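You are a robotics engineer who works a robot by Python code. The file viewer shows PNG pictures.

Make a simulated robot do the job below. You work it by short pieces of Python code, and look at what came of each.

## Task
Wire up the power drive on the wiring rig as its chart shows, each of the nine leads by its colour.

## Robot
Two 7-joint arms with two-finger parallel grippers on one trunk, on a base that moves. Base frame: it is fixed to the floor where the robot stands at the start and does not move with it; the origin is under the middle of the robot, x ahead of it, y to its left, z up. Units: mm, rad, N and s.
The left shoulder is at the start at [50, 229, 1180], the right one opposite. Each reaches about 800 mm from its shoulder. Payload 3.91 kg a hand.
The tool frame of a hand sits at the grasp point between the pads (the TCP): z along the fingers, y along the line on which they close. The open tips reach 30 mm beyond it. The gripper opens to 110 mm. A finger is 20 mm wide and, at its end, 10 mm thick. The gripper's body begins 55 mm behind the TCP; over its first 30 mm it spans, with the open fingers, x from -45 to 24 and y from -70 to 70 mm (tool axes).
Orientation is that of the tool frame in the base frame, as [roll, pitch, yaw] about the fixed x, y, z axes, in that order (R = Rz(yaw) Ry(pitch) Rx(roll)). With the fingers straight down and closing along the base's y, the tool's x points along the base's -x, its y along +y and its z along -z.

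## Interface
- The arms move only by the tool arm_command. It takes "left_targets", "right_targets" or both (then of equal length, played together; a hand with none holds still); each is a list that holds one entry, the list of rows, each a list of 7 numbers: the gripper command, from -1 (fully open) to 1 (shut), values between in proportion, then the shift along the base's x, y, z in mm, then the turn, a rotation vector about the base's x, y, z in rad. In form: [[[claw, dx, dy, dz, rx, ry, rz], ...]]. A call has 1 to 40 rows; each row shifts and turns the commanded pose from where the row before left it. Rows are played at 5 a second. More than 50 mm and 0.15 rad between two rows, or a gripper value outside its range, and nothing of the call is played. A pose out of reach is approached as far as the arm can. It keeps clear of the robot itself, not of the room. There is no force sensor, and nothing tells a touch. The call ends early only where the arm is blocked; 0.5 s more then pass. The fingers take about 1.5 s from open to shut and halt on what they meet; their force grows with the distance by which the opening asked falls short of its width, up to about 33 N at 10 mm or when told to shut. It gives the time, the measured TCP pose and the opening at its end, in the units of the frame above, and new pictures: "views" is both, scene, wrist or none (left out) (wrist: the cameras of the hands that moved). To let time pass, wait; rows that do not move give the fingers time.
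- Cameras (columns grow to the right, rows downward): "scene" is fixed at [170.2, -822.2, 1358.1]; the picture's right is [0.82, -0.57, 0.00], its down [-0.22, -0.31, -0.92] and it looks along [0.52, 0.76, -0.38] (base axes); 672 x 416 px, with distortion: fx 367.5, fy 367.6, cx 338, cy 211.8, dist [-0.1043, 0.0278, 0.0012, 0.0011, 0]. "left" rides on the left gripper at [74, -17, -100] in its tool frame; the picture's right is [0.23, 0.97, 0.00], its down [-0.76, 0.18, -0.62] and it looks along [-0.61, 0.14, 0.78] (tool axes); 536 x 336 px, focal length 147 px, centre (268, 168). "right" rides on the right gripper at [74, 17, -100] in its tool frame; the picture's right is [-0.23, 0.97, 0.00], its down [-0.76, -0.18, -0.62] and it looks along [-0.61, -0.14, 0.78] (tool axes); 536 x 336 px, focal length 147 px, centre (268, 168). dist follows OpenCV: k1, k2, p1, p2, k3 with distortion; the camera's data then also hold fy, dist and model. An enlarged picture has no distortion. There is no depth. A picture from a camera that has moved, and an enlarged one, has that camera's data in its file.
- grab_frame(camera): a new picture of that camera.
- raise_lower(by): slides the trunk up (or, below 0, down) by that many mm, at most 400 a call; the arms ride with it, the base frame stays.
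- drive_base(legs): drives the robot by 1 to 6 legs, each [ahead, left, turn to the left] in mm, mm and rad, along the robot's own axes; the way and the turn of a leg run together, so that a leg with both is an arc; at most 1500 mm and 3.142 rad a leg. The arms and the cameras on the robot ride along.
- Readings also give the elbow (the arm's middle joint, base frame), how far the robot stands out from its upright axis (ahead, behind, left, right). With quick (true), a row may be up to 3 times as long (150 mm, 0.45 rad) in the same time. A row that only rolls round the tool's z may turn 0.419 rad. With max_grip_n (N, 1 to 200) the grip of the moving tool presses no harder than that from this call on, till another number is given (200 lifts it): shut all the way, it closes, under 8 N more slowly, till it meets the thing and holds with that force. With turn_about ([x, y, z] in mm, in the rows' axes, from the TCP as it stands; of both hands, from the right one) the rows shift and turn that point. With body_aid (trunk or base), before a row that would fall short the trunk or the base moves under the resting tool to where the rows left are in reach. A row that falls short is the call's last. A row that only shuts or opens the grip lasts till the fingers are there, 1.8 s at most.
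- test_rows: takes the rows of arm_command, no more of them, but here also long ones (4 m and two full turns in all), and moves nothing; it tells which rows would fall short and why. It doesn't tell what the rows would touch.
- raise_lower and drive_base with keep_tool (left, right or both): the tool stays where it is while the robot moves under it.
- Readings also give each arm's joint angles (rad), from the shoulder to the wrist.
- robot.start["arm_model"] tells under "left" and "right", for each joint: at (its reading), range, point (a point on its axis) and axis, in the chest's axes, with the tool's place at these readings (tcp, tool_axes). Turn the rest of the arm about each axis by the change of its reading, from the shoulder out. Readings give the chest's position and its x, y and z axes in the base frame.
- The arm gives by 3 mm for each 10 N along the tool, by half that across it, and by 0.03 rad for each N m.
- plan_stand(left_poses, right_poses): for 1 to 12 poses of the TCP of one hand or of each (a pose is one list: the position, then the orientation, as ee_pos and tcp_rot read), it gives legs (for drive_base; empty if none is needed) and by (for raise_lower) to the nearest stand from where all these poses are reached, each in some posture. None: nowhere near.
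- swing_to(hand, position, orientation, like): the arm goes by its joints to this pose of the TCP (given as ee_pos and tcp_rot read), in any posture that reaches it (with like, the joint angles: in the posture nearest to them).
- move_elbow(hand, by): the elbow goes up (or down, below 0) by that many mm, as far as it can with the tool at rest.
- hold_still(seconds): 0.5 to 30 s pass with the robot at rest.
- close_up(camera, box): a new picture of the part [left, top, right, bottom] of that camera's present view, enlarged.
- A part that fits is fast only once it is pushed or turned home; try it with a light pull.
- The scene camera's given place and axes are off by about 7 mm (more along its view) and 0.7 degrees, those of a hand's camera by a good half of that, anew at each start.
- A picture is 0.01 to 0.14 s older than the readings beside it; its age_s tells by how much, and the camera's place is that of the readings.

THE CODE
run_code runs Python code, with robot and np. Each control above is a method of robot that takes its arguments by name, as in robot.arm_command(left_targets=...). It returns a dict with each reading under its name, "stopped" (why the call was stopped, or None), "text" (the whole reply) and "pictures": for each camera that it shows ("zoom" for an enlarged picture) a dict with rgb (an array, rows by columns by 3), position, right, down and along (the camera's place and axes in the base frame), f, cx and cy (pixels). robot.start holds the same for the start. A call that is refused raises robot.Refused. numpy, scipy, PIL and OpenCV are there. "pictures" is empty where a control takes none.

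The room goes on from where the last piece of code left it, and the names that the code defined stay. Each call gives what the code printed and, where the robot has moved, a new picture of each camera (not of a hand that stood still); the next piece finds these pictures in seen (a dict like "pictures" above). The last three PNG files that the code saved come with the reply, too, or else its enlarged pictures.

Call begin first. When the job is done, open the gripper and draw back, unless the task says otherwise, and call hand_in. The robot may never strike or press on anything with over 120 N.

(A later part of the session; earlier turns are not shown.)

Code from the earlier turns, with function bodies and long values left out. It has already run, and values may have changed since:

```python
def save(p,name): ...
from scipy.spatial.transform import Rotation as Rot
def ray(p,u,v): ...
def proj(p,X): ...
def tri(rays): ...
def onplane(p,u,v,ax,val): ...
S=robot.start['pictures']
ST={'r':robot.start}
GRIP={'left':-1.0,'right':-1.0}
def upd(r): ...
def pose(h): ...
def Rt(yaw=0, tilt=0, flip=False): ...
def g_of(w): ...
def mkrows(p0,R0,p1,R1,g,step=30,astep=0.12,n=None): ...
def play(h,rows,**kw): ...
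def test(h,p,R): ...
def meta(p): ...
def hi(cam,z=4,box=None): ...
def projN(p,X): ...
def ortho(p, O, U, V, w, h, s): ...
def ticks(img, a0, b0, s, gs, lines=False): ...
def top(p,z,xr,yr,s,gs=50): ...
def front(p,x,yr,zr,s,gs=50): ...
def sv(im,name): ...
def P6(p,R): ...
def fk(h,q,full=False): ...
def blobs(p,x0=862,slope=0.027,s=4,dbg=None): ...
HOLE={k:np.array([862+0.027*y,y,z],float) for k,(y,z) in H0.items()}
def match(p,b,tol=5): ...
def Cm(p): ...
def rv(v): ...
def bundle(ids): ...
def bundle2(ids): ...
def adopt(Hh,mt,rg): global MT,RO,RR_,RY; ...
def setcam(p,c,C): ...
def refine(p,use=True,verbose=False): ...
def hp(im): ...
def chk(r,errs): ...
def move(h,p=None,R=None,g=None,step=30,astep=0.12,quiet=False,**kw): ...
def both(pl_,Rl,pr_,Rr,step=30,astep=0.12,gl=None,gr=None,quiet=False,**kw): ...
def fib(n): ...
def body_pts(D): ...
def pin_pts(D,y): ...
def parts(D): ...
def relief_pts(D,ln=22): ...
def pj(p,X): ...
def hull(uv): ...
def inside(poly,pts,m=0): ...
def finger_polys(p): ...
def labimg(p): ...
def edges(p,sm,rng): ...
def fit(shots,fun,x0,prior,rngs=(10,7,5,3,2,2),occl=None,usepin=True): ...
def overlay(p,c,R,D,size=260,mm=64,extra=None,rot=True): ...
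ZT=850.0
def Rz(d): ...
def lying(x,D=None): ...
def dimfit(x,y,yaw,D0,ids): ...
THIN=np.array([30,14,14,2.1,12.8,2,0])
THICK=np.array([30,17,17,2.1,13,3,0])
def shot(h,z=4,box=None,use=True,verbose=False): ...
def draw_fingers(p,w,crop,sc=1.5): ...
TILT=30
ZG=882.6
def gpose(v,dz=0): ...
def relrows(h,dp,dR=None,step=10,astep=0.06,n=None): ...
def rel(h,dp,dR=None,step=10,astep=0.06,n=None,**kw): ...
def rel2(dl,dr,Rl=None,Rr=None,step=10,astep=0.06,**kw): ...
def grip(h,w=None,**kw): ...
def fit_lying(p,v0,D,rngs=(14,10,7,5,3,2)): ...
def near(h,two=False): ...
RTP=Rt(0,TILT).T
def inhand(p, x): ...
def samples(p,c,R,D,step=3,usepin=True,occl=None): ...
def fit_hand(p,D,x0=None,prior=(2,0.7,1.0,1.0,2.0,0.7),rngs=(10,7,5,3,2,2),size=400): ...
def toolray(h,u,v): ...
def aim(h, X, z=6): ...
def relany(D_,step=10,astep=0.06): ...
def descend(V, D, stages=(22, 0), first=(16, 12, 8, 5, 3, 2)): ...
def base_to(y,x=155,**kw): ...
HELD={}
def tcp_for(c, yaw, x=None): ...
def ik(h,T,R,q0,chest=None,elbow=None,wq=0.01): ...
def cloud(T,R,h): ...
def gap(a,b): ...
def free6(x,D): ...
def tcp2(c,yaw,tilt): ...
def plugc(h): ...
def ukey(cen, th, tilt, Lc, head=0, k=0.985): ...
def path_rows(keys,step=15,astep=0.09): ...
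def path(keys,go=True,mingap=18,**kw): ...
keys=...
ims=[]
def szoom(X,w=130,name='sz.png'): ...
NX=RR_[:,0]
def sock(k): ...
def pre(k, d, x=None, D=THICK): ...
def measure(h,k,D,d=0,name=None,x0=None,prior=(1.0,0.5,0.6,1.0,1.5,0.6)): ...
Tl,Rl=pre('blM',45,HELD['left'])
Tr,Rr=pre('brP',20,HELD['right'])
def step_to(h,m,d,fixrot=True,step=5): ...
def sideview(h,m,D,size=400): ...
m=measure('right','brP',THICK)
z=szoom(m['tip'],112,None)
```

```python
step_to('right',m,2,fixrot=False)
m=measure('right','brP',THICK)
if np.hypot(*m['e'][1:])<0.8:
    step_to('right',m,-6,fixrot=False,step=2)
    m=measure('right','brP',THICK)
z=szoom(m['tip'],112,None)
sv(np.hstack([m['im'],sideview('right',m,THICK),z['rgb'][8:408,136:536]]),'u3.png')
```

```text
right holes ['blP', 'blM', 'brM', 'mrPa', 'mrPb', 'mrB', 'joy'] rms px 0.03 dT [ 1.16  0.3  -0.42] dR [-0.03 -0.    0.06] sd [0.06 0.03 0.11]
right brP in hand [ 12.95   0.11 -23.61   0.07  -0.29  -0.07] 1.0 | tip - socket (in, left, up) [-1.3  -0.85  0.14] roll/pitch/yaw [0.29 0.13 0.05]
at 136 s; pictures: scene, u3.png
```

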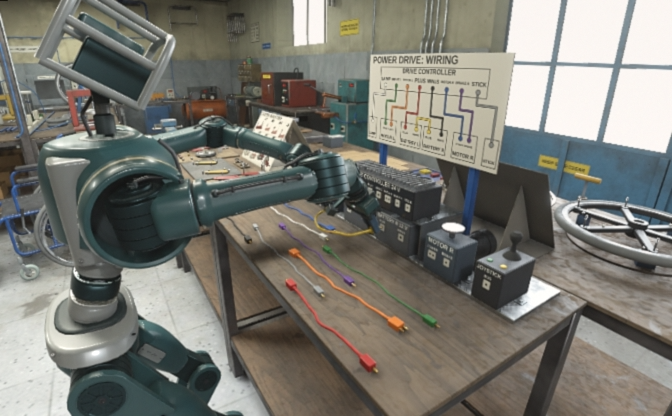

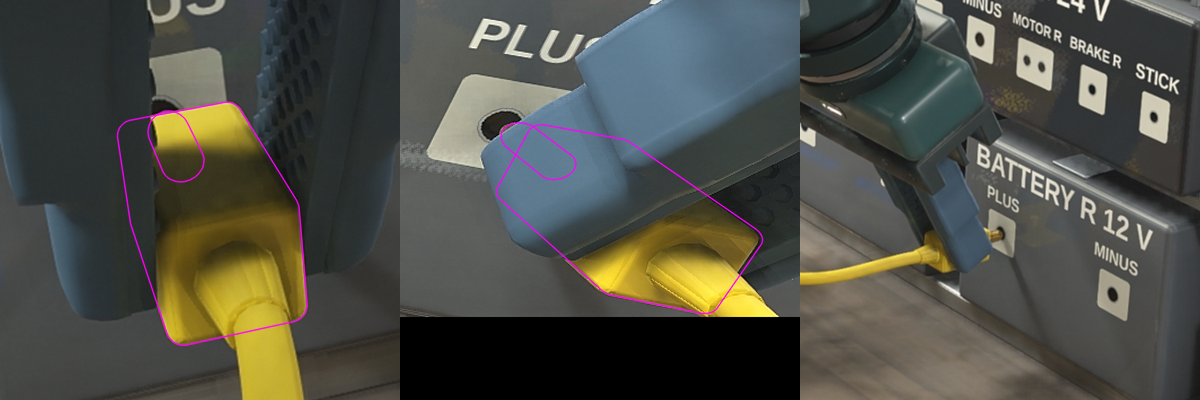

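```python
for i in range(3):
    step_to('right',m,1.3,fixrot=False)
    m=measure('right','brP',THICK)
    if np.hypot(*m['e'][1:])<0.6: break
if np.hypot(*m['e'][1:])<0.8:
    step_to('right',m,-6,fixrot=False,step=2)
    m=measure('right','brP',THICK)
z=szoom(m['tip'],112,None)
sv(np.hstack([m['im'],sideview('right',m,THICK),z['rgb'][8:408,136:536]]),'u4.png')
```

```text
right holes ['blM', 'brM', 'blP', 'mrPa', 'mrPb', 'mrB', 'joy'] rms px 0.05 dT [ 0.03 -0.17  0.16] dR [-0.   -0.    0.03] sd [0.06 0.03 0.11]
right brP in hand [ 12.97   0.11 -23.62   0.11  -0.28  -0.06] 1.0 | tip - socket (in, left, up) [-1.73  0.95 -0.03] roll/pitch/yaw [0.3  0.11 0.1 ]
right holes ['blM', 'brM', 'blP', 'joy', 'mrPa', 'mrPb', 'mrB'] rms px 0.04 dT [ 0.43 -0.49  0.18] dR [ 0.05 -0.01 -0.01] sd [0.06 0.03 0.11]
right brP in hand [ 12.97   0.11 -23.62   0.07  -0.3   -0.04] 1.0 | tip - socket (in, left, up) [-1.35 -1.02 -0.71] roll/pitch/yaw [0.28 0.13 0.09]
right holes ['blM', 'brM', 'blP', 'mrPb', 'mrB', 'joy', 'mrPa'] rms px 0.05 dT [ 1.14 -0.28 -0.15] dR [ 0.02 -0.01  0.  ] sd [0.06 0.03 0.11]
right brP in hand [ 12.94   0.13 -23.59   0.12  -0.23   0.02] 1.0 | tip - socket (in, left, up) [-1.67  0.46  0.09] roll/pitch/yaw [0.31 0.21 0.17]
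right holes ['blM', 'brM', 'blP', 'joy', 'mrPa', 'mrPb', 'mrB'] rms px 0.05 dT [-0.02 -0.23  0.06] dR [ 0.07 -0.    0.05] sd [0.06 0.03 0.09]
right brP in hand [ 12.93   0.14 -23.59   0.13  -0.16   0.1 ] 1.0 | tip - socket (in, left, up) [4.   0.19 0.31] roll/pitch/yaw [0.27 0.47 0.26]
at 139 s; pictures: scene, right, u4.png
```

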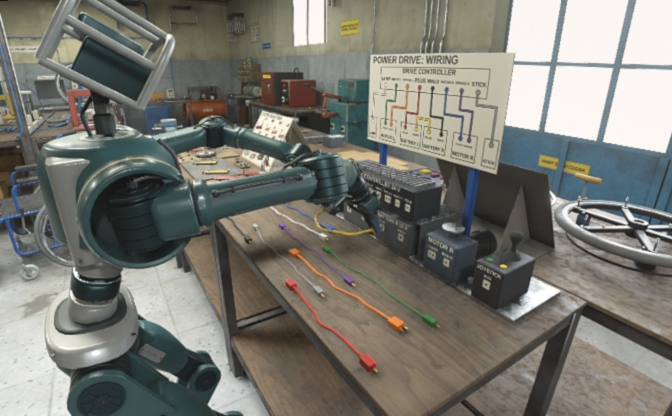

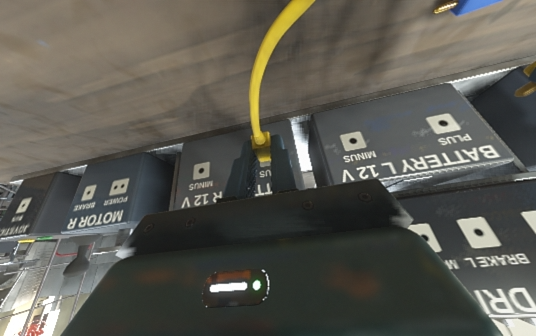

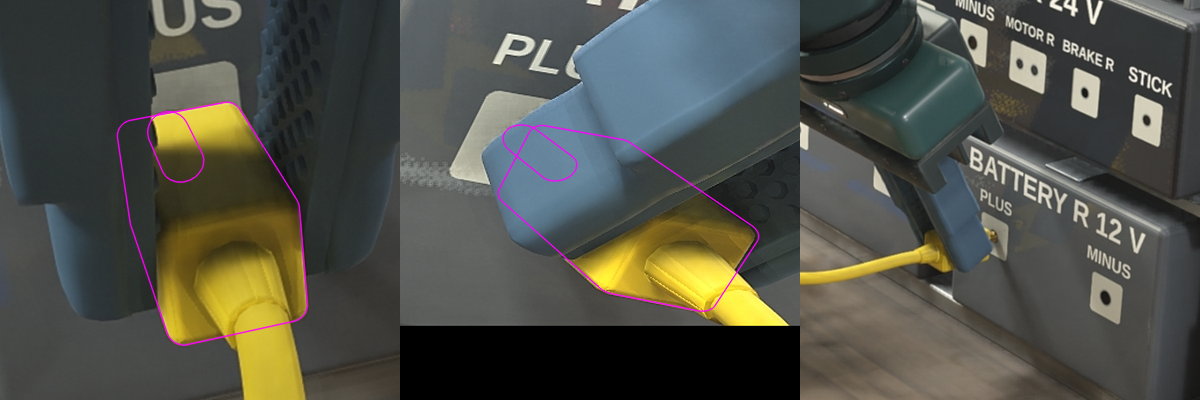

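```python
rel('right',NX*9,step=2)
m=measure('right','brP',THICK)
rel('right',NX*(13-m['e'][0]+2.5),step=1.5)
m=measure('right','brP',THICK)
z=szoom(m['tip'],112,None)
sv(np.hstack([m['im'],sideview('right',m,THICK),z['rgb'][8:408,136:536]]),'u5.png')
```

```text
right holes ['brM', 'blP', 'blM', 'mrPa', 'mrPb', 'mrB', 'joy'] rms px 0.06 dT [-0.06  1.19 -0.21] dR [ 0.05  0.   -0.03] sd [0.06 0.03 0.08]
right brP in hand [ 12.92   0.14 -23.59   0.1   -0.11   0.1 ] 1.0 | tip - socket (in, left, up) [11.24  0.17  0.22] roll/pitch/yaw [0.27 0.72 0.25]
right holes ['blP', 'blM', 'brM', 'mrPa', 'mrPb', 'mrB', 'joy'] rms px 0.04 dT [-0.36  0.48 -0.26] dR [0.01 0.01 0.  ] sd [0.06 0.03 0.07]
right brP in hand [ 12.89   0.14 -23.57   0.14  -0.08   0.11] 1.0 | tip - socket (in, left, up) [12.69  0.17  0.19] roll/pitch/yaw [0.2  1.05 0.2 ]
at 141 s; pictures: scene, right, u5.png
```

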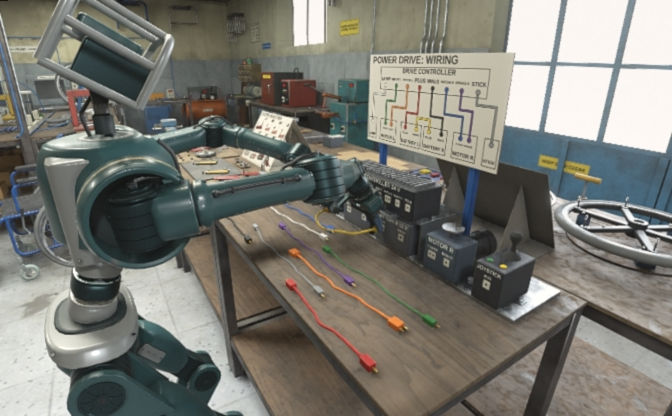

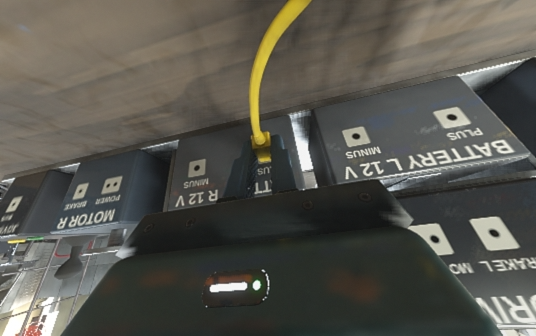

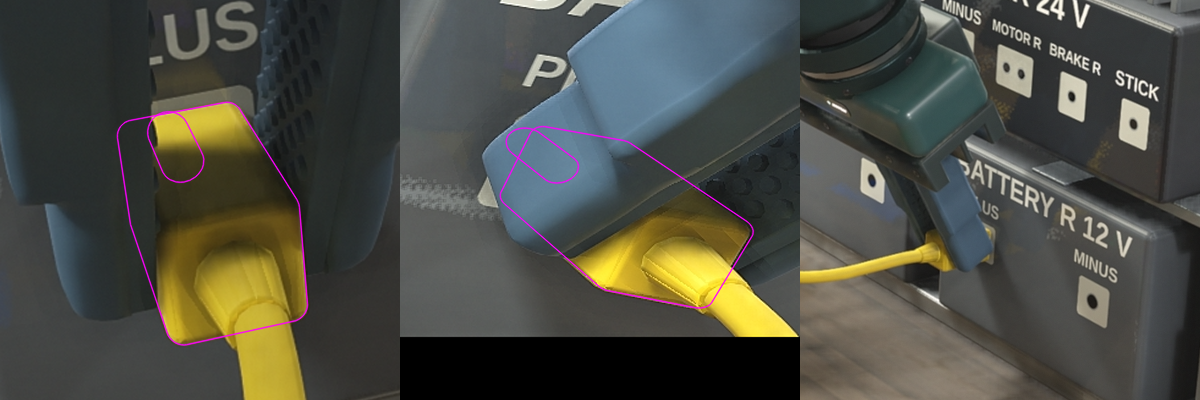

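```python
rel('right',NX*3,step=1.5)
m=measure('right','brP',THICK)
for i in range(3):
    rel('right',-NX*2,step=1)
    m=measure('right','brP',THICK)
    if m['e'][0]<12.2: break
sv(m['im'],'u6.png')
```

```text
right holes ['brM', 'blM', 'blP', 'mrPa', 'mrPb', 'mrB', 'joy'] rms px 0.05 dT [-0.2   0.81 -0.12] dR [0.09 0.   0.04] sd [0.06 0.03 0.07]
right brP in hand [ 12.88   0.13 -23.57   0.14  -0.09   0.13] 1.0 | tip - socket (in, left, up) [12.68  0.17  0.15] roll/pitch/yaw [0.13 1.36 0.13]
right holes ['blP', 'blM', 'brM', 'mrPa', 'mrPb', 'mrB', 'joy'] rms px 0.04 dT [ 0.31  0.49 -0.41] dR [-0.04  0.   -0.06] sd [0.06 0.03 0.07]
right brP in hand [ 12.9    0.13 -23.57   0.1   -0.1    0.14] 1.0 | tip - socket (in, left, up) [12.7   0.15  0.21] roll/pitch/yaw [-0.29  1.05 -0.  ]
right holes ['blP', 'blM', 'brM', 'mrPa', 'mrPb', 'mrB', 'joy'] rms px 0.04 dT [-0.07  0.3  -0.4 ] dR [0.06 0.   0.04] sd [0.06 0.03 0.07]
right brP in hand [ 12.88   0.14 -23.56   0.12  -0.06   0.13] 1.0 | tip - socket (in, left, up) [12.7   0.15  0.22] roll/pitch/yaw [-0.19  0.8   0.01]
right holes ['blP', 'blM', 'brM', 'mrPa', 'mrPb', 'mrB', 'joy'] rms px 0.04 dT [ 0.28 -0.25 -0.66] dR [-0.02  0.    0.05] sd [0.06 0.03 0.07]
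right brP in hand [ 12.89   0.14 -23.56   0.07  -0.09   0.14] 1.0 | tip - socket (in, left, up) [12.73  0.15  0.21] roll/pitch/yaw [-0.16  0.7   0.04]
at 145 s; pictures: scene, u6.png
```

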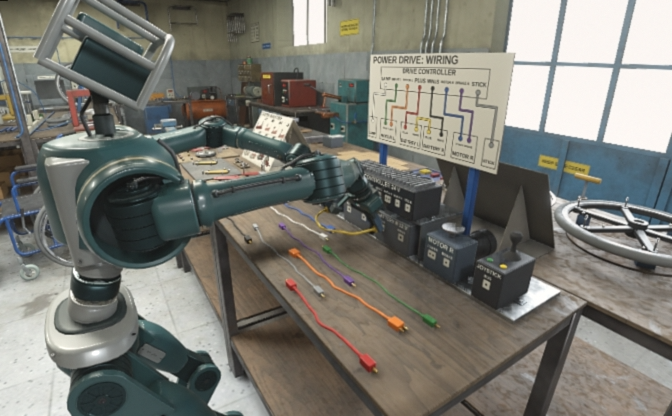

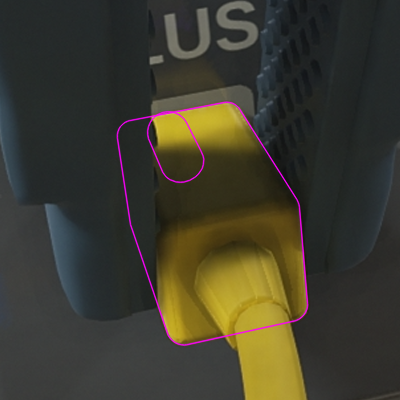

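```python
for d in (3.5,1.5,1.0):
    rel('right',-NX*d,step=1.5)
    m=measure('right','brP',THICK)
sv(m['im'],'u7.png')
```

```text
right holes ['blM', 'brM', 'blP', 'mrPa', 'mrPb', 'mrB', 'joy'] rms px 0.03 dT [ 0.32  0.04 -0.33] dR [ 0.03 -0.   -0.01] sd [0.06 0.03 0.07]
right brP in hand [ 12.92   0.14 -23.59   0.11  -0.19   0.18] 1.0 | tip - socket (in, left, up) [12.76  0.14  0.29] roll/pitch/yaw [-0.01  0.16  0.22]
right holes ['blP', 'blM', 'brM', 'mrPa', 'mrPb', 'joy', 'mrB'] rms px 0.04 dT [ 0.02 -0.06 -0.9 ] dR [0.02 0.01 0.02] sd [0.06 0.03 0.07]
right brP in hand [ 12.89   0.15 -23.56   0.03  -0.12   0.18] 1.0 | tip - socket (in, left, up) [12.72  0.13  0.3 ] roll/pitch/yaw [-0.03  0.06  0.25]
right holes ['brM', 'blP', 'blM', 'joy', 'mrPa', 'mrPb', 'mrB'] rms px 0.04 dT [ 0.74 -0.48 -0.28] dR [ 0.01 -0.   -0.09] sd [0.06 0.03 0.07]
right brP in hand [ 12.91   0.15 -23.58   0.06  -0.13   0.2 ] 1.0 | tip - socket (in, left, up) [12.7   0.12  0.32] roll/pitch/yaw [ 0.06 -0.17  0.35]
at 153 s; pictures: scene, u7.png
```

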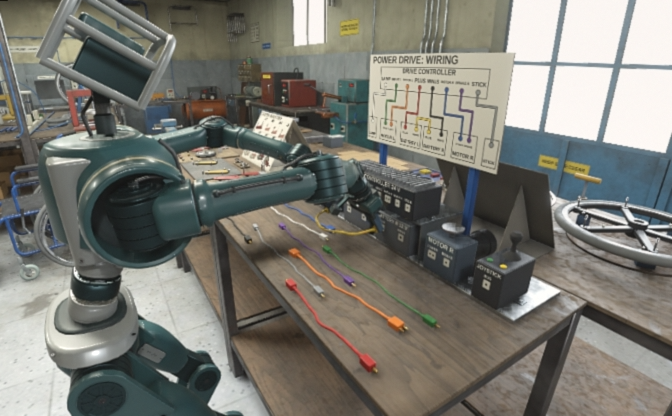

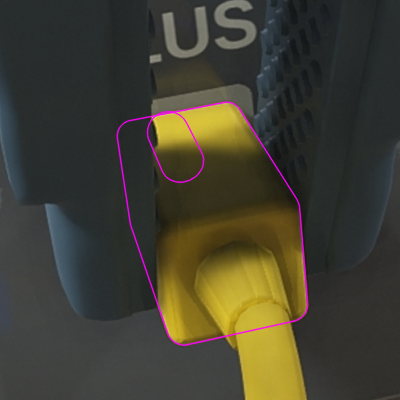

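```python
def release(h,D,extra=11):
    grip(h,D[1]+extra)
    rel(h,Rz(RY)@np.array([-22,0,40.]),step=10)
rel('right',NX*3.5,step=2)
release('right',THICK)
move('right',[730,-200,1020],Rt(15,30),step=20)
T,R=pre('blM',18,HELD['left']); move('left',T,R,step=12)
m=measure('left','blM',THICK)
z=szoom(m['tip'],112,None)
sv(np.hstack([m['im'],sideview('left',m,THICK),z['rgb'][8:408,136:536]]),'v1.png')
```

```text
width [28.0]
right at [ 730.4 -198.1 1022.2] err [0.4 1.9 2.2] rot [ 0.21 -0.09  0.15] w 28.0 elbow [422.0, -431.3, 1209.8]
left at [793.2  30.8 936.1] err [-0.39  1.43  0.46] rot [-0.03  0.09  0.13] w 15.9 elbow [514.0, 261.0, 1153.1]
left holes ['cBR', 'cSTICK', 'brM', 'blP', 'mlB', 'mlPb', 'lamp', 'mlPa'] rms px 0.04 dT [-0.55 -0.75  0.09] dR [0.07 0.01 0.05] sd [0.02 0.04 0.04]
left blM in hand [ 12.48   0.04 -23.84   0.16  -0.34   0.22] 1.0 | tip - socket (in, left, up) [-18.39   1.12   1.22] roll/pitch/yaw [ 0.2  -0.23  0.43]
at 162 s; pictures: scene, right, left, v1.png
```

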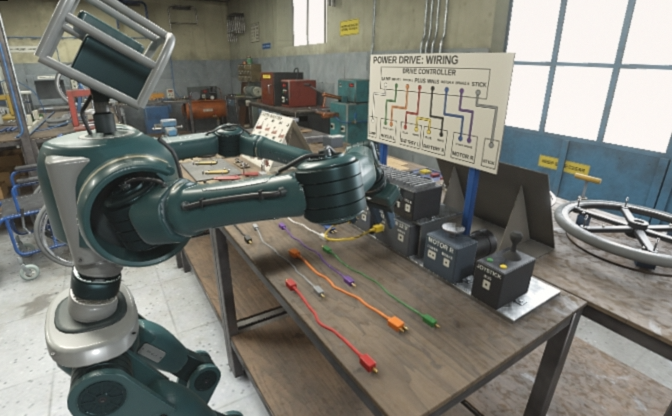

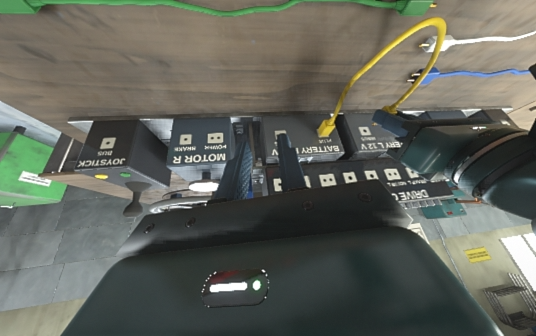

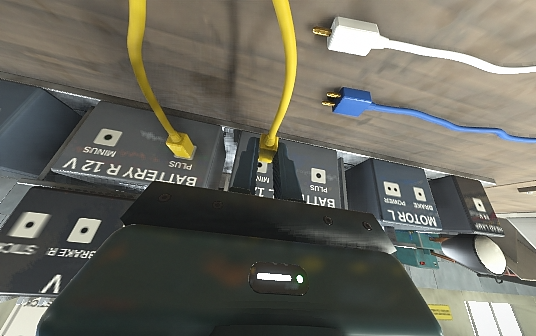

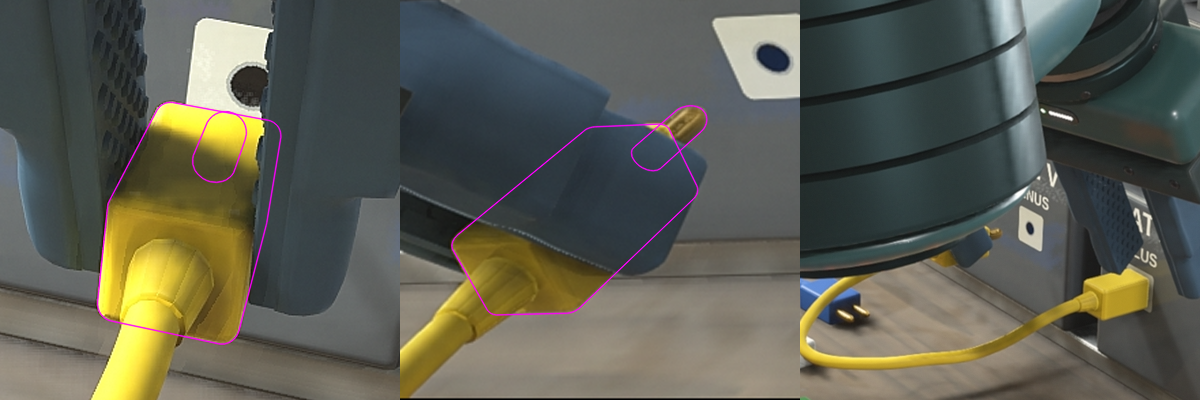

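```python
def meas(h,k,D):
    p=near(h); x,info,im=fit_hand(p,D,HELD[h],prior=(1.0,0.5,0.6,1.0,1.5,0.6),rngs=(7,5,3,2,2))
    q=shot(h,4,[0,70,536,238])
    c,R=inhand(q,x); tip=c+R[:,0]*(15+D[4]); e=(tip-sock(k))@RR_; ang=Rot.from_matrix(RR_.T@R).as_euler('xyz',degrees=True)
    print(' ',k,'holes',len(q['obs']),'sd',q.get('sd',np.zeros(3)),'hand',x[[0,2,4]],info['good'],'| tip',e,'ang',ang)
    return dict(x=x,q=q,p=p,e=e,ang=ang,im=im,c=c,R=R,tip=tip,good=info['good'])
def insert(h,k,D,m):
    home=D[4]-0.35
    step_to(h,m,3.5); m=meas(h,k,D)
    for i in range(6):
        if np.hypot(*m['e'][1:])<0.65 and m['e'][0]>-4.5: break
        rel(h,RR_@np.array([(-2.5-m['e'][0])*0.8,-0.7*m['e'][1],-0.7*m['e'][2]])); m=meas(h,k,D)
    else: print('not lined up'); return m,False
    d=6-m['e'][0]; rel(h,RR_@np.array([d,-0.5*m['e'][1],-0.5*m['e'][2]]),step=2); cmd=6.0; m=meas(h,k,D)
    if m['e'][0]<2.2 or np.hypot(*m['e'][1:])>1.2: print('did not enter'); rel(h,-NX*9,step=3); return meas(h,k,D),False
    rel(h,NX*(home+5.5-cmd),step=2); cmd=home+5.5; m=meas(h,k,D)
    for i in range(3):
        last=m['e'][0]; rel(h,NX*1.8,step=1); cmd+=1.8; m=meas(h,k,D)
        if m['e'][0]-last<0.12 and m['e'][0]>home-0.9: break
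    else:
        print('not home; command',cmd); rel(h,-NX*(cmd-m['e'][0]-1),step=2); return meas(h,k,D),False
    seat=m['e'][0]; rel(h,-NX*(cmd-seat+2.5),step=2); m=meas(h,k,D); ok=m['e'][0]>seat-0.25
    print('seated at %.2f, after pull %.2f'%(seat,m['e'][0]),'HOLDS' if ok else 'SLIPPED')
    rel(h,NX*3.5,step=2)
    return m,ok
m,ok=insert('left','blM',THICK,m)
if ok:
    release('left',THICK); move('left',[730,160,1020],Rt(-15,30),step=20)
q=shot('right',4,[268,0,536,168]); sv(q['rgb'][::-1,::-1].copy(),'v2.png')
```

```text
blM holes 6 sd [0.06 0.04 0.11] hand [ 12.51 -23.84  -0.43] 1.0 | tip [-4.29  1.48 -0.74] ang [-0.28  0.03 -0.11]
  blM holes 7 sd [0.02 0.04 0.03] hand [ 12.48 -23.82  -0.43] 1.0 | tip [-2.63 -0.11  0.43] ang [-0.27 -0.01 -0.2 ]
  blM holes 6 sd [0.06 0.04 0.09] hand [ 12.43 -23.79  -0.37] 1.0 | tip [ 4.11 -0.23  0.2 ] ang [-0.24  0.2  -0.2 ]
  blM holes 6 sd [0.06 0.04 0.07] hand [ 12.4  -23.78  -0.38] 1.0 | tip [13.14 -0.21  0.12] ang [-0.16  0.57 -0.12]
  blM holes 6 sd [0.06 0.04 0.07] hand [ 12.39 -23.77  -0.39] 1.0 | tip [13.15 -0.23  0.1 ] ang [-0.08  0.81 -0.11]
!! ["left joints allow a turn about the tool's z of: [0.698, -5.411]"]
  blM holes 6 sd [0.06 0.04 0.07] hand [ 12.4  -23.78  -0.4 ] 1.0 | tip [12.98 -0.19  0.27] ang [-0.17 -0.6  -0.13]
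seated at 13.15, after pull 12.98 HOLDS
width [27.6]
left at [ 730.1  161.4 1020.4] err [0.1 1.4 0.4] rot [-0.01 -0.14  0.09] w 27.6 elbow [449.0, 419.9, 1195.4]
at 173 s; pictures: scene, left, v2.png
```

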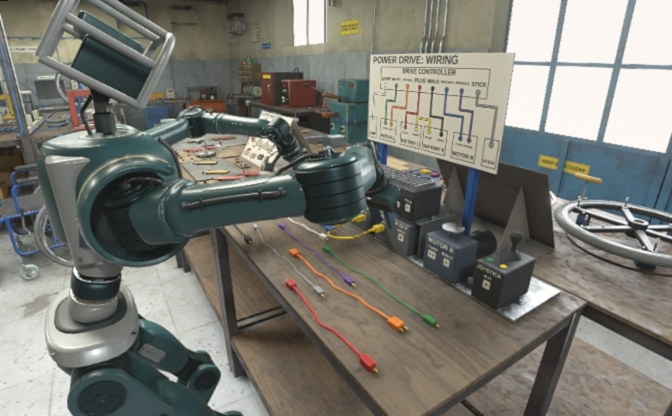

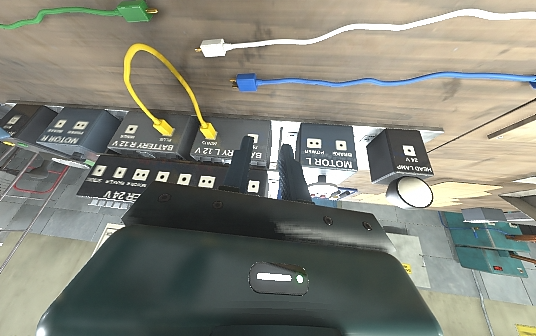

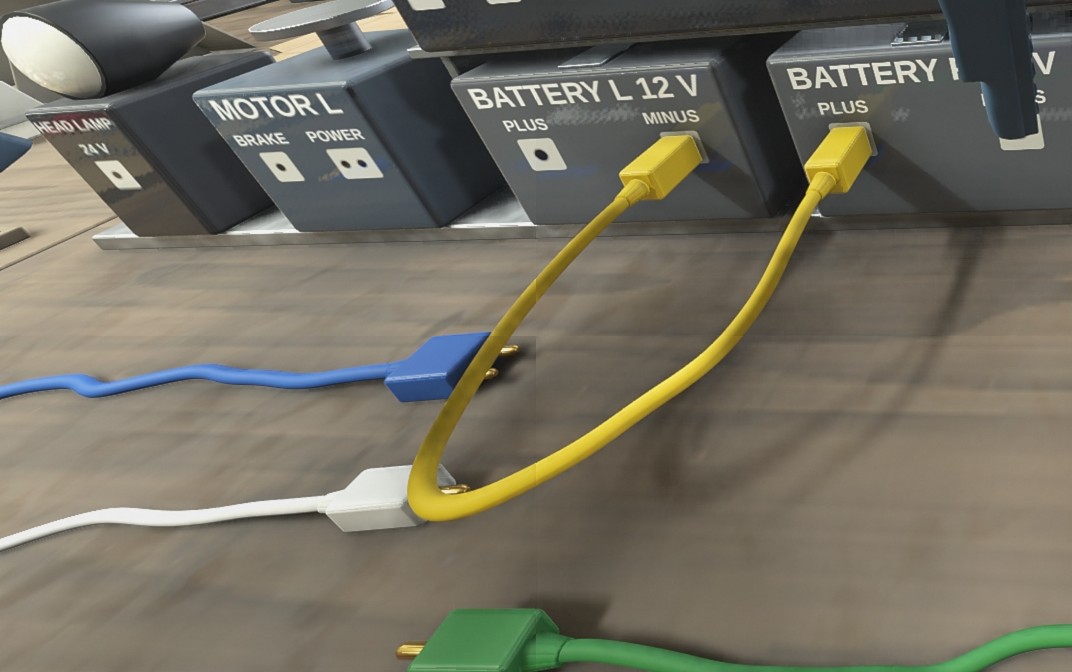

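```python
def park():
    return path([((np.array([600,ST['r']['chest position'][1]+200,1040.]),Rt(20,15)),(np.array([600,ST['r']['chest position'][1]-200,1040.]),Rt(-20,15)))],step=30,astep=0.12)
def hover(V,D,h0=110,h1=55):
    for h in V: GRIP[h]=g_of(D[1]+17)
    k=[]
    for dz in (h0,h1):
        k.append(tuple(gpose(V[h],dz) if h in V else pose(h) for h in ('left','right')))
    if len(V)==2: return path(k,step=25,astep=0.12)
    h=list(V)[0]; i=0 if h=='left' else 1
    print('gaps',[gap(*kk) for kk in k]); 
    if min(gap(*kk) for kk in k)<18: return False
    t=test(h,*k[0][i])
    if 'every row' not in t: print(t); return False
    move(h,*k[0][i],step=25,quiet=True); move(h,*k[1][i],step=15); return True
park(); base_to(-300)
vR=[694,-408,-90]
if hover({'right':vR},THIN): V,ok,mv=descend({'right':vR},THIN)
```

```text
rows 6 gaps [262, 244]
end err [3.1 3.4]
base [158.2, -302.9, -0.0] [155.7, -304.0, 1143.9] None
gaps [107, 102]
right at [ 693.5 -395.2  939. ] err [-0.5 -0.2  1.4] rot [-0.42  0.08  0.08] w 30.9 elbow [512.2, -525.3, 1187.2]
right [ 694.61 -407.54  -89.41] 129 0.99 to go [  0.68   0.33 -34.74] [ 0.38 -0.09  0.51]
right [ 693.54 -407.21  -89.53] 124 0.98 to go [  0.35  -0.02 -21.85] [-0.08  0.13 -0.11]
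right [ 693.82 -407.04  -89.72] 120 0.92 to go [-0.77 -0.19  0.45] [-0.38 -0.19 -0.23]
at 185 s; pictures: scene, right, left, desc108.png
```

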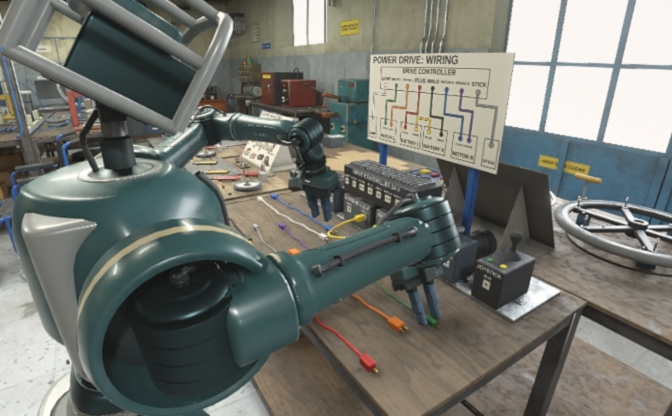

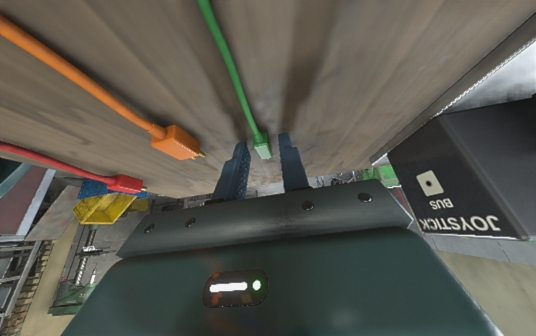

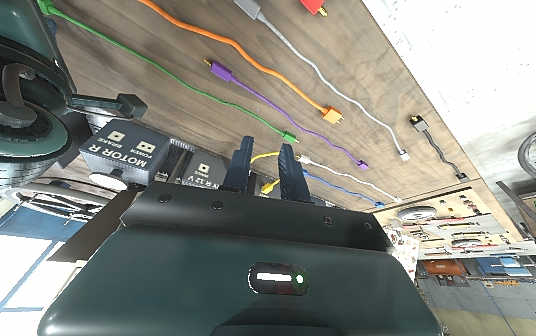

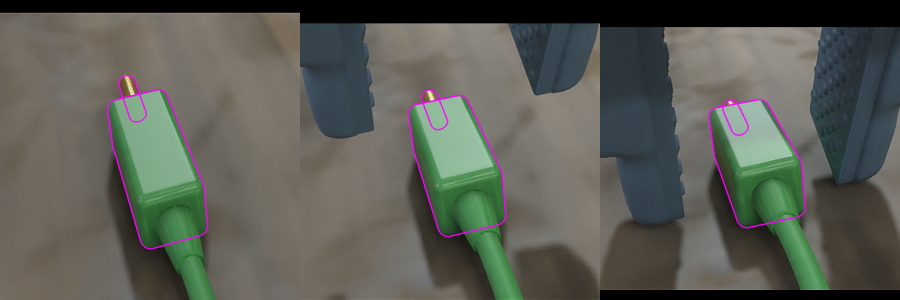

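```python
grip('right'); rel('right',[0,0,6],step=4); rel('right',[3,-105,0],step=12)
q=shot('left'); sv(top(q,857,(560,800),(-400,50),2),'w1.png')
v,info=fit([q],lambda v: lying(v,THIN),[689,-112,90],[5,5,8],rngs=(12,8,5,3,2),usepin=False); print(v,info); vL=v
if info['good']>0.8 and hover({'left':vL},THIN): V,ok,mv=descend({'left':vL},THIN)
```

```text
width [13.0]
[ 688.33 -113.54   91.21] {'n': 51, 'good': 1.0, 'sd': array([0.07, 0.12, 0.52])}
gaps [78, 83]
left at [ 689.7 -127.3  937.2] err [ 1.09 -0.76 -0.4 ] rot [-0.15  0.23  0.  ] w 30.8 elbow [503.9, -3.3, 1185.6]
left [ 689.68 -114.77   91.46] 123 0.96 to go [  0.22  -0.52 -32.19] [ 0.2  -0.23  0.24]
left [ 690.05 -114.65   91.51] 121 0.94 to go [  0.51  -0.03 -21.43] [-0.09  0.01  0.28]
left [ 689.49 -114.65   91.62] 118 0.97 to go [ 0.17 -1.14  0.37] [-0.08  0.03 -0.11]
at 196 s; pictures: scene, right, left, w1.png, desc112.png
```

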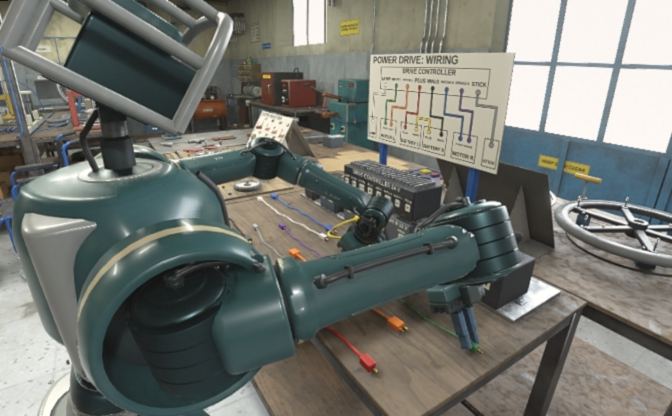

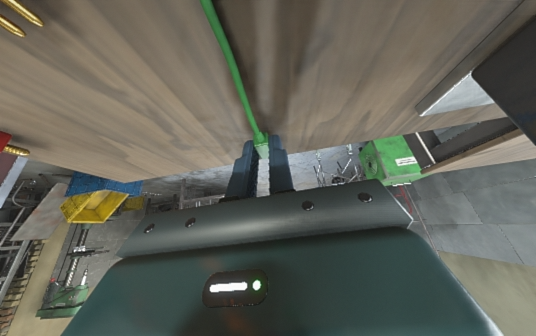

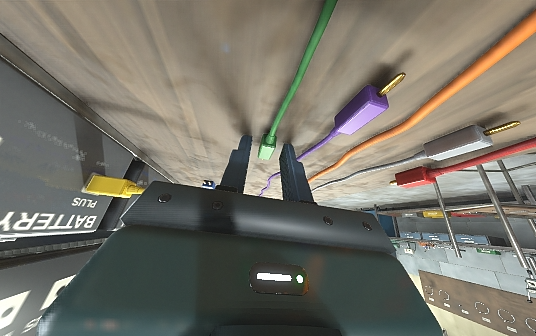

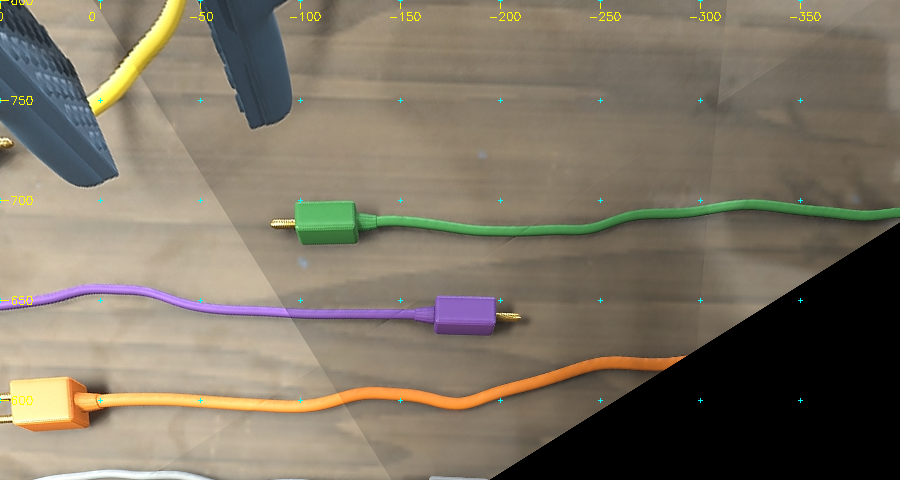

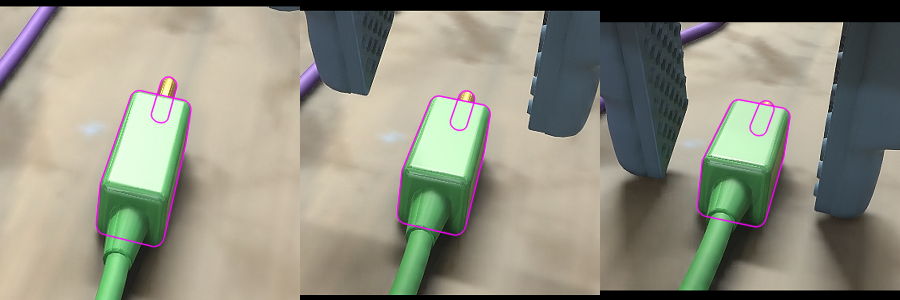

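```python
rel('left',[0,-0.7,0]); grip('left')
rel2([0,-2,76],[0,2,70],step=12)
rel2([-71,0,0],[-85,0,0],step=15)
base_to(315)
print(plugc('left'),plugc('right'))
szoom([620,300,900],200,'w2.png');
```

```text
width [13.0]
base [154.2, 317.1, 0.003] [154.9, 312.6, 1143.2] None
[615.73 501.45 933.33] [613.27 108.21 933.44]
at 207 s; pictures: scene, right, left, w2.png
```

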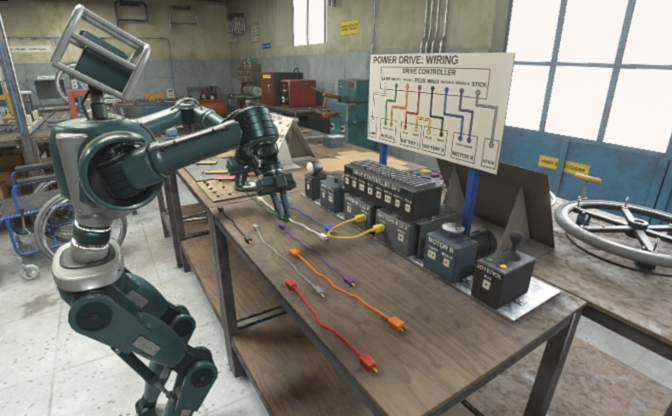

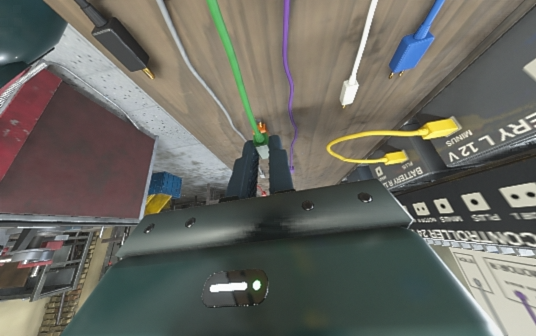

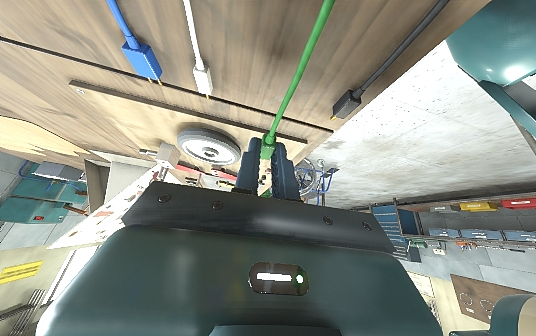

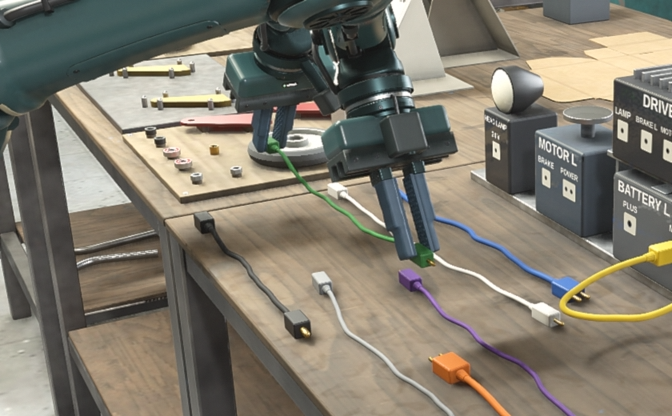

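```python
def setdown(D):
    a=near('left'); b=near('right')
    rel2([0,1,ZG+12-a['T'][2]],[0,-1,ZG+12-b['T'][2]],step=12)
    a=near('left'); b=near('right')
    rel2([0,0,ZG+0.6-a['T'][2]],[0,0,ZG+0.6-b['T'][2]],step=4)
    print(plugc('left'),plugc('right'))
    grip(['left','right'],D[1]+16); rel2([0,0,110],[0,0,110],step=20)
setdown(THIN)
move('right',[580,80,1040],Rt(-40,10),step=25)
vL=[527,493,89]
if hover({'left':vL},THICK): V,ok,mv=descend({'left':vL},THICK)
print(ST['r']['left_joint angles'])
```

```text
[617.56 502.9  858.06] [611.37 104.81 858.74]
width [29.6, 29.7]
right at [ 579.4   81.  1037.1] err [-0.6  1.  -2.9] rot [-0.2  -0.01  0.06] w 29.7 elbow [387.4, -149.1, 1236.3]
gaps [151, 152]
left at [527.1 478.5 937.5] err [ 0.33 -1.5  -0.1 ] rot [ 0.09  0.28 -0.17] w 33.8 elbow [481.5, 656.8, 1217.5]
left [527.55 488.59  88.26] 142 0.96 to go [  0.39  -3.7  -33.12] [-0.09 -0.3  -0.59]
left [528.11 488.48  88.18] 138 0.97 to go [ -0.8    0.17 -22.38] [ 0.21  0.08 -0.2 ]
left [527.09 489.99  88.06] 140 0.99 to go [-0.28  0.61 -0.35] [-0.08  0.25  0.05]
[1.768, 0.386, -2.112, 1.97, -1.616, 1.597, -0.063]
at 219 s; pictures: scene, right, left, desc119.png
```

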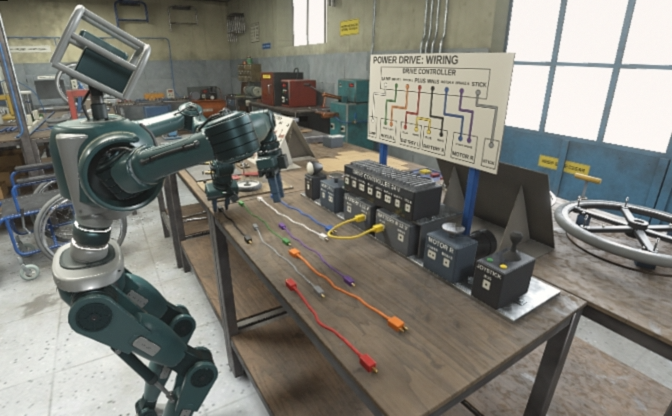

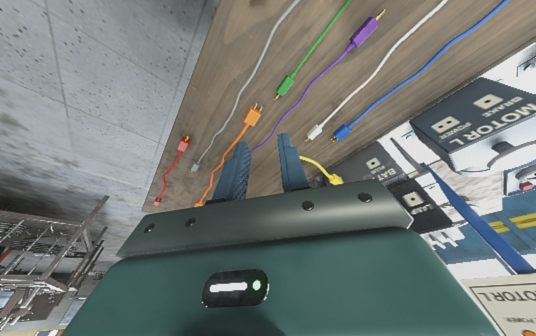

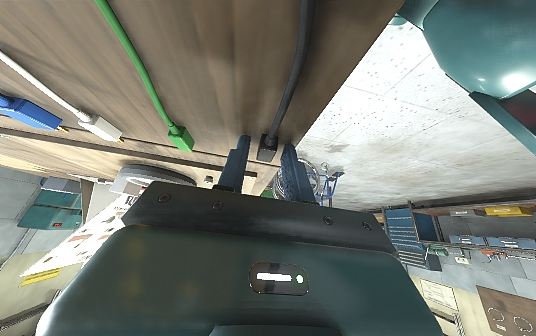

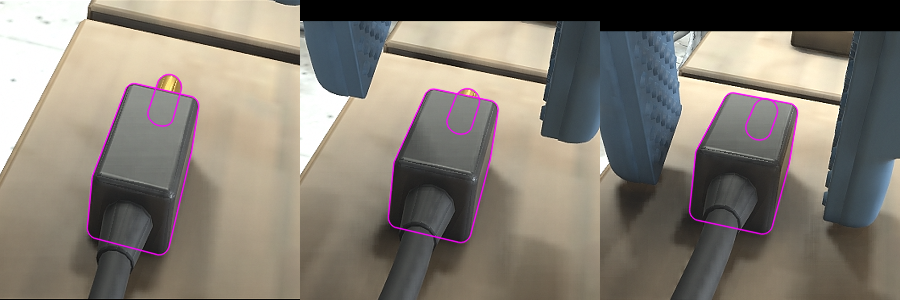

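```python
def take(h,D):
    grip(h); p=near(h); x,info,im=fit_hand(p,D); HELD[h]=x; print(h,'held',x,info['n'],info['good']); return im
def upright(h,yaw,tilt=3,shift=(0,0,0)):
    c=plugc(h); move(h,*tcp2(c+[0,0,8],yaw,TILT),step=5,quiet=True); move(h,*tcp2(c+[0,0,24]+np.array(shift),yaw,tilt),step=6,astep=0.06)
im=take('left',THICK); sv(im,'x1.png')
upright('left',89,3,(4,-4,0))
vR=[516,180,-92]
if hover({'right':vR},THICK): V,ok,mv=descend({'right':vR},THICK,first=(24,18,12,8,5,3,2))
```

```text
width [15.9]
left held [ 12.97  -0.06 -23.46   0.9   -5.12   0.11] 58 0.98
left at [533.8 484.3 909.9] err [ 2.34 -0.84  0.23] rot [-0.03 -0.49 -0.18] w 15.8 elbow [432.0, 743.7, 1184.5]
gaps [37, 35]
right at [516.9 192.5 939.7] err [ 0.45 -0.49  2.1 ] rot [ 0.32 -0.14 -0.03] w 34.1 elbow [493.6, 19.7, 1239.4]
right [517.15 183.96 -93.79] 149 0.92 to go [  1.6    4.4  -35.35] [-0.32  0.14 -1.77]
right [517.46 184.45 -93.87] 143 0.94 to go [ -0.12  -0.68 -21.22] [ 0.08 -0.21 -0.33]
right [517.82 183.27 -93.85] 146 0.99 to go [-1.01  0.63 -0.75] [-0.25  0.01  0.2 ]
at 229 s; pictures: scene, right, left, x1.png, desc123.png
```

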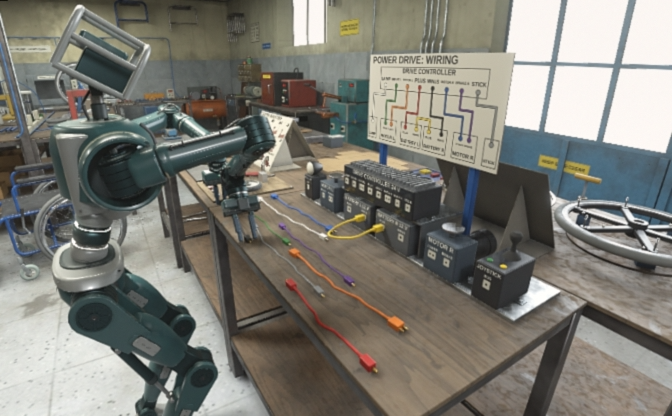

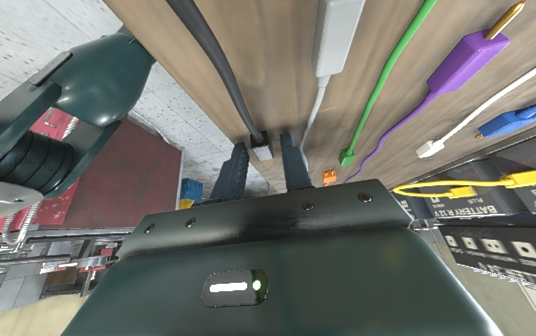

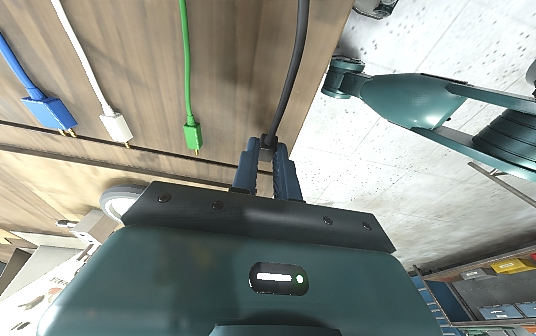

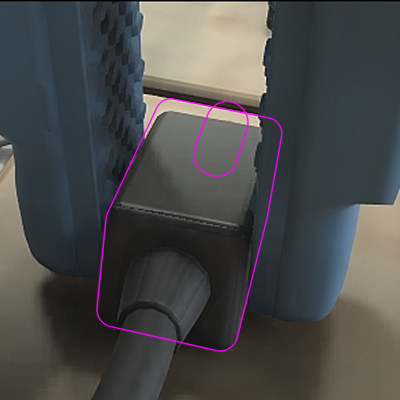

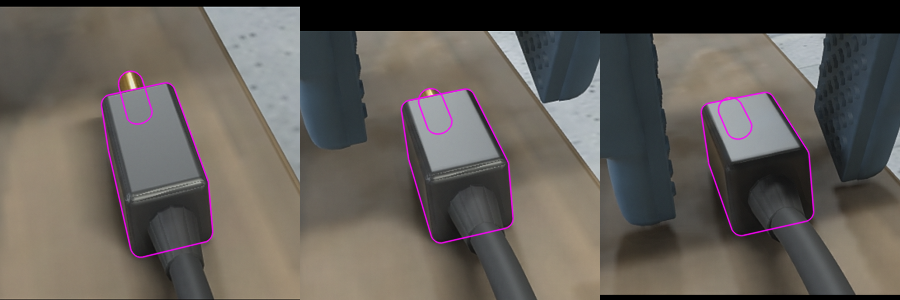

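```python
def take(h,D):
    grip(h); p=near(h); x,info,im=fit_hand(p,D,[12.6,0,ZT+D[2]/2-ZG+0.2,0,0,0],prior=(1.2,0.5,0.8,0.8,0.8,0.6),rngs=(6,4,3,2,2)); HELD[h]=x; print(h,'held',x,info['n'],info['good']); return im
rel('right',[-0.6,0.4,-0.4]); im=take('right',THICK)
HELD['left']=np.array([12.5,0,-23.8,0,0,0])
def bend(Lc,xend=690,zend=950):
    cl,cr=plugc('left'),plugc('right'); c=(cl+cr)/2; d=cl-cr; head=np.degrees(np.arctan2(-d[0],d[1])); print('span',np.linalg.norm(d),'head',head)
    yl=ST['r']['chest position'][1]
    def cen(t,z): return [c[0]+(xend-c[0])*t,c[1]+(yl-c[1])*t*0.7,z]
    yw=lambda h: np.degrees(np.arctan2(*(pose(h)[1]@RTP)[1::-1,0]))
    tl=lambda h: np.degrees(np.arccos(-pose(h)[1][2,2]))
    u=d/np.linalg.norm(d); zl=max(cl[2],cr[2])+22
    keys=[(tcp2(np.r_[cl[:2]-2*u[:2],zl],yw('left'),min(tl('left'),20)),tcp2(np.r_[cr[:2]+2*u[:2],zl],yw('right'),min(tl('right'),20))),
      ukey(cen(0.1,zend-25),90,4,Lc,head),ukey(cen(0.3,zend-15),65,4,Lc,head*.6),ukey(cen(0.55,zend-8),40,8,Lc,RY),ukey(cen(0.8,zend),20,18,Lc,RY),ukey(cen(1,zend),0,30,Lc,RY)]
    return path(keys)
print(bend(279))
ims=[im]
for h in ('left','right'):
    p=near(h); x,info,im=fit_hand(p,THICK,HELD[h],prior=(1.2,0.5,0.8,0.8,1,0.6),rngs=(5,3,2,2)); print(h,x,info['good']); ims.append(im)
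sv(np.hstack(ims),'x2.png')
```

```text
width [15.7]
right held [ 13.09   0.04 -24.7   -0.14   0.12  -0.53] 59 0.98
span 302.53698856720405 head -3.1915135399559666
rows 29 gaps [51, 45, 52, 64, 55, 55, 48, 51, 50, 57, 64, 59]
end err [2.3 1.7]
True
left [ 13.24   0.11 -24.47  -0.45  -0.57   0.24] 0.98
right [ 13.43  -0.11 -24.86   0.42  -0.6   -0.05] 0.95
at 237 s; pictures: scene, right, left, x2.png
```

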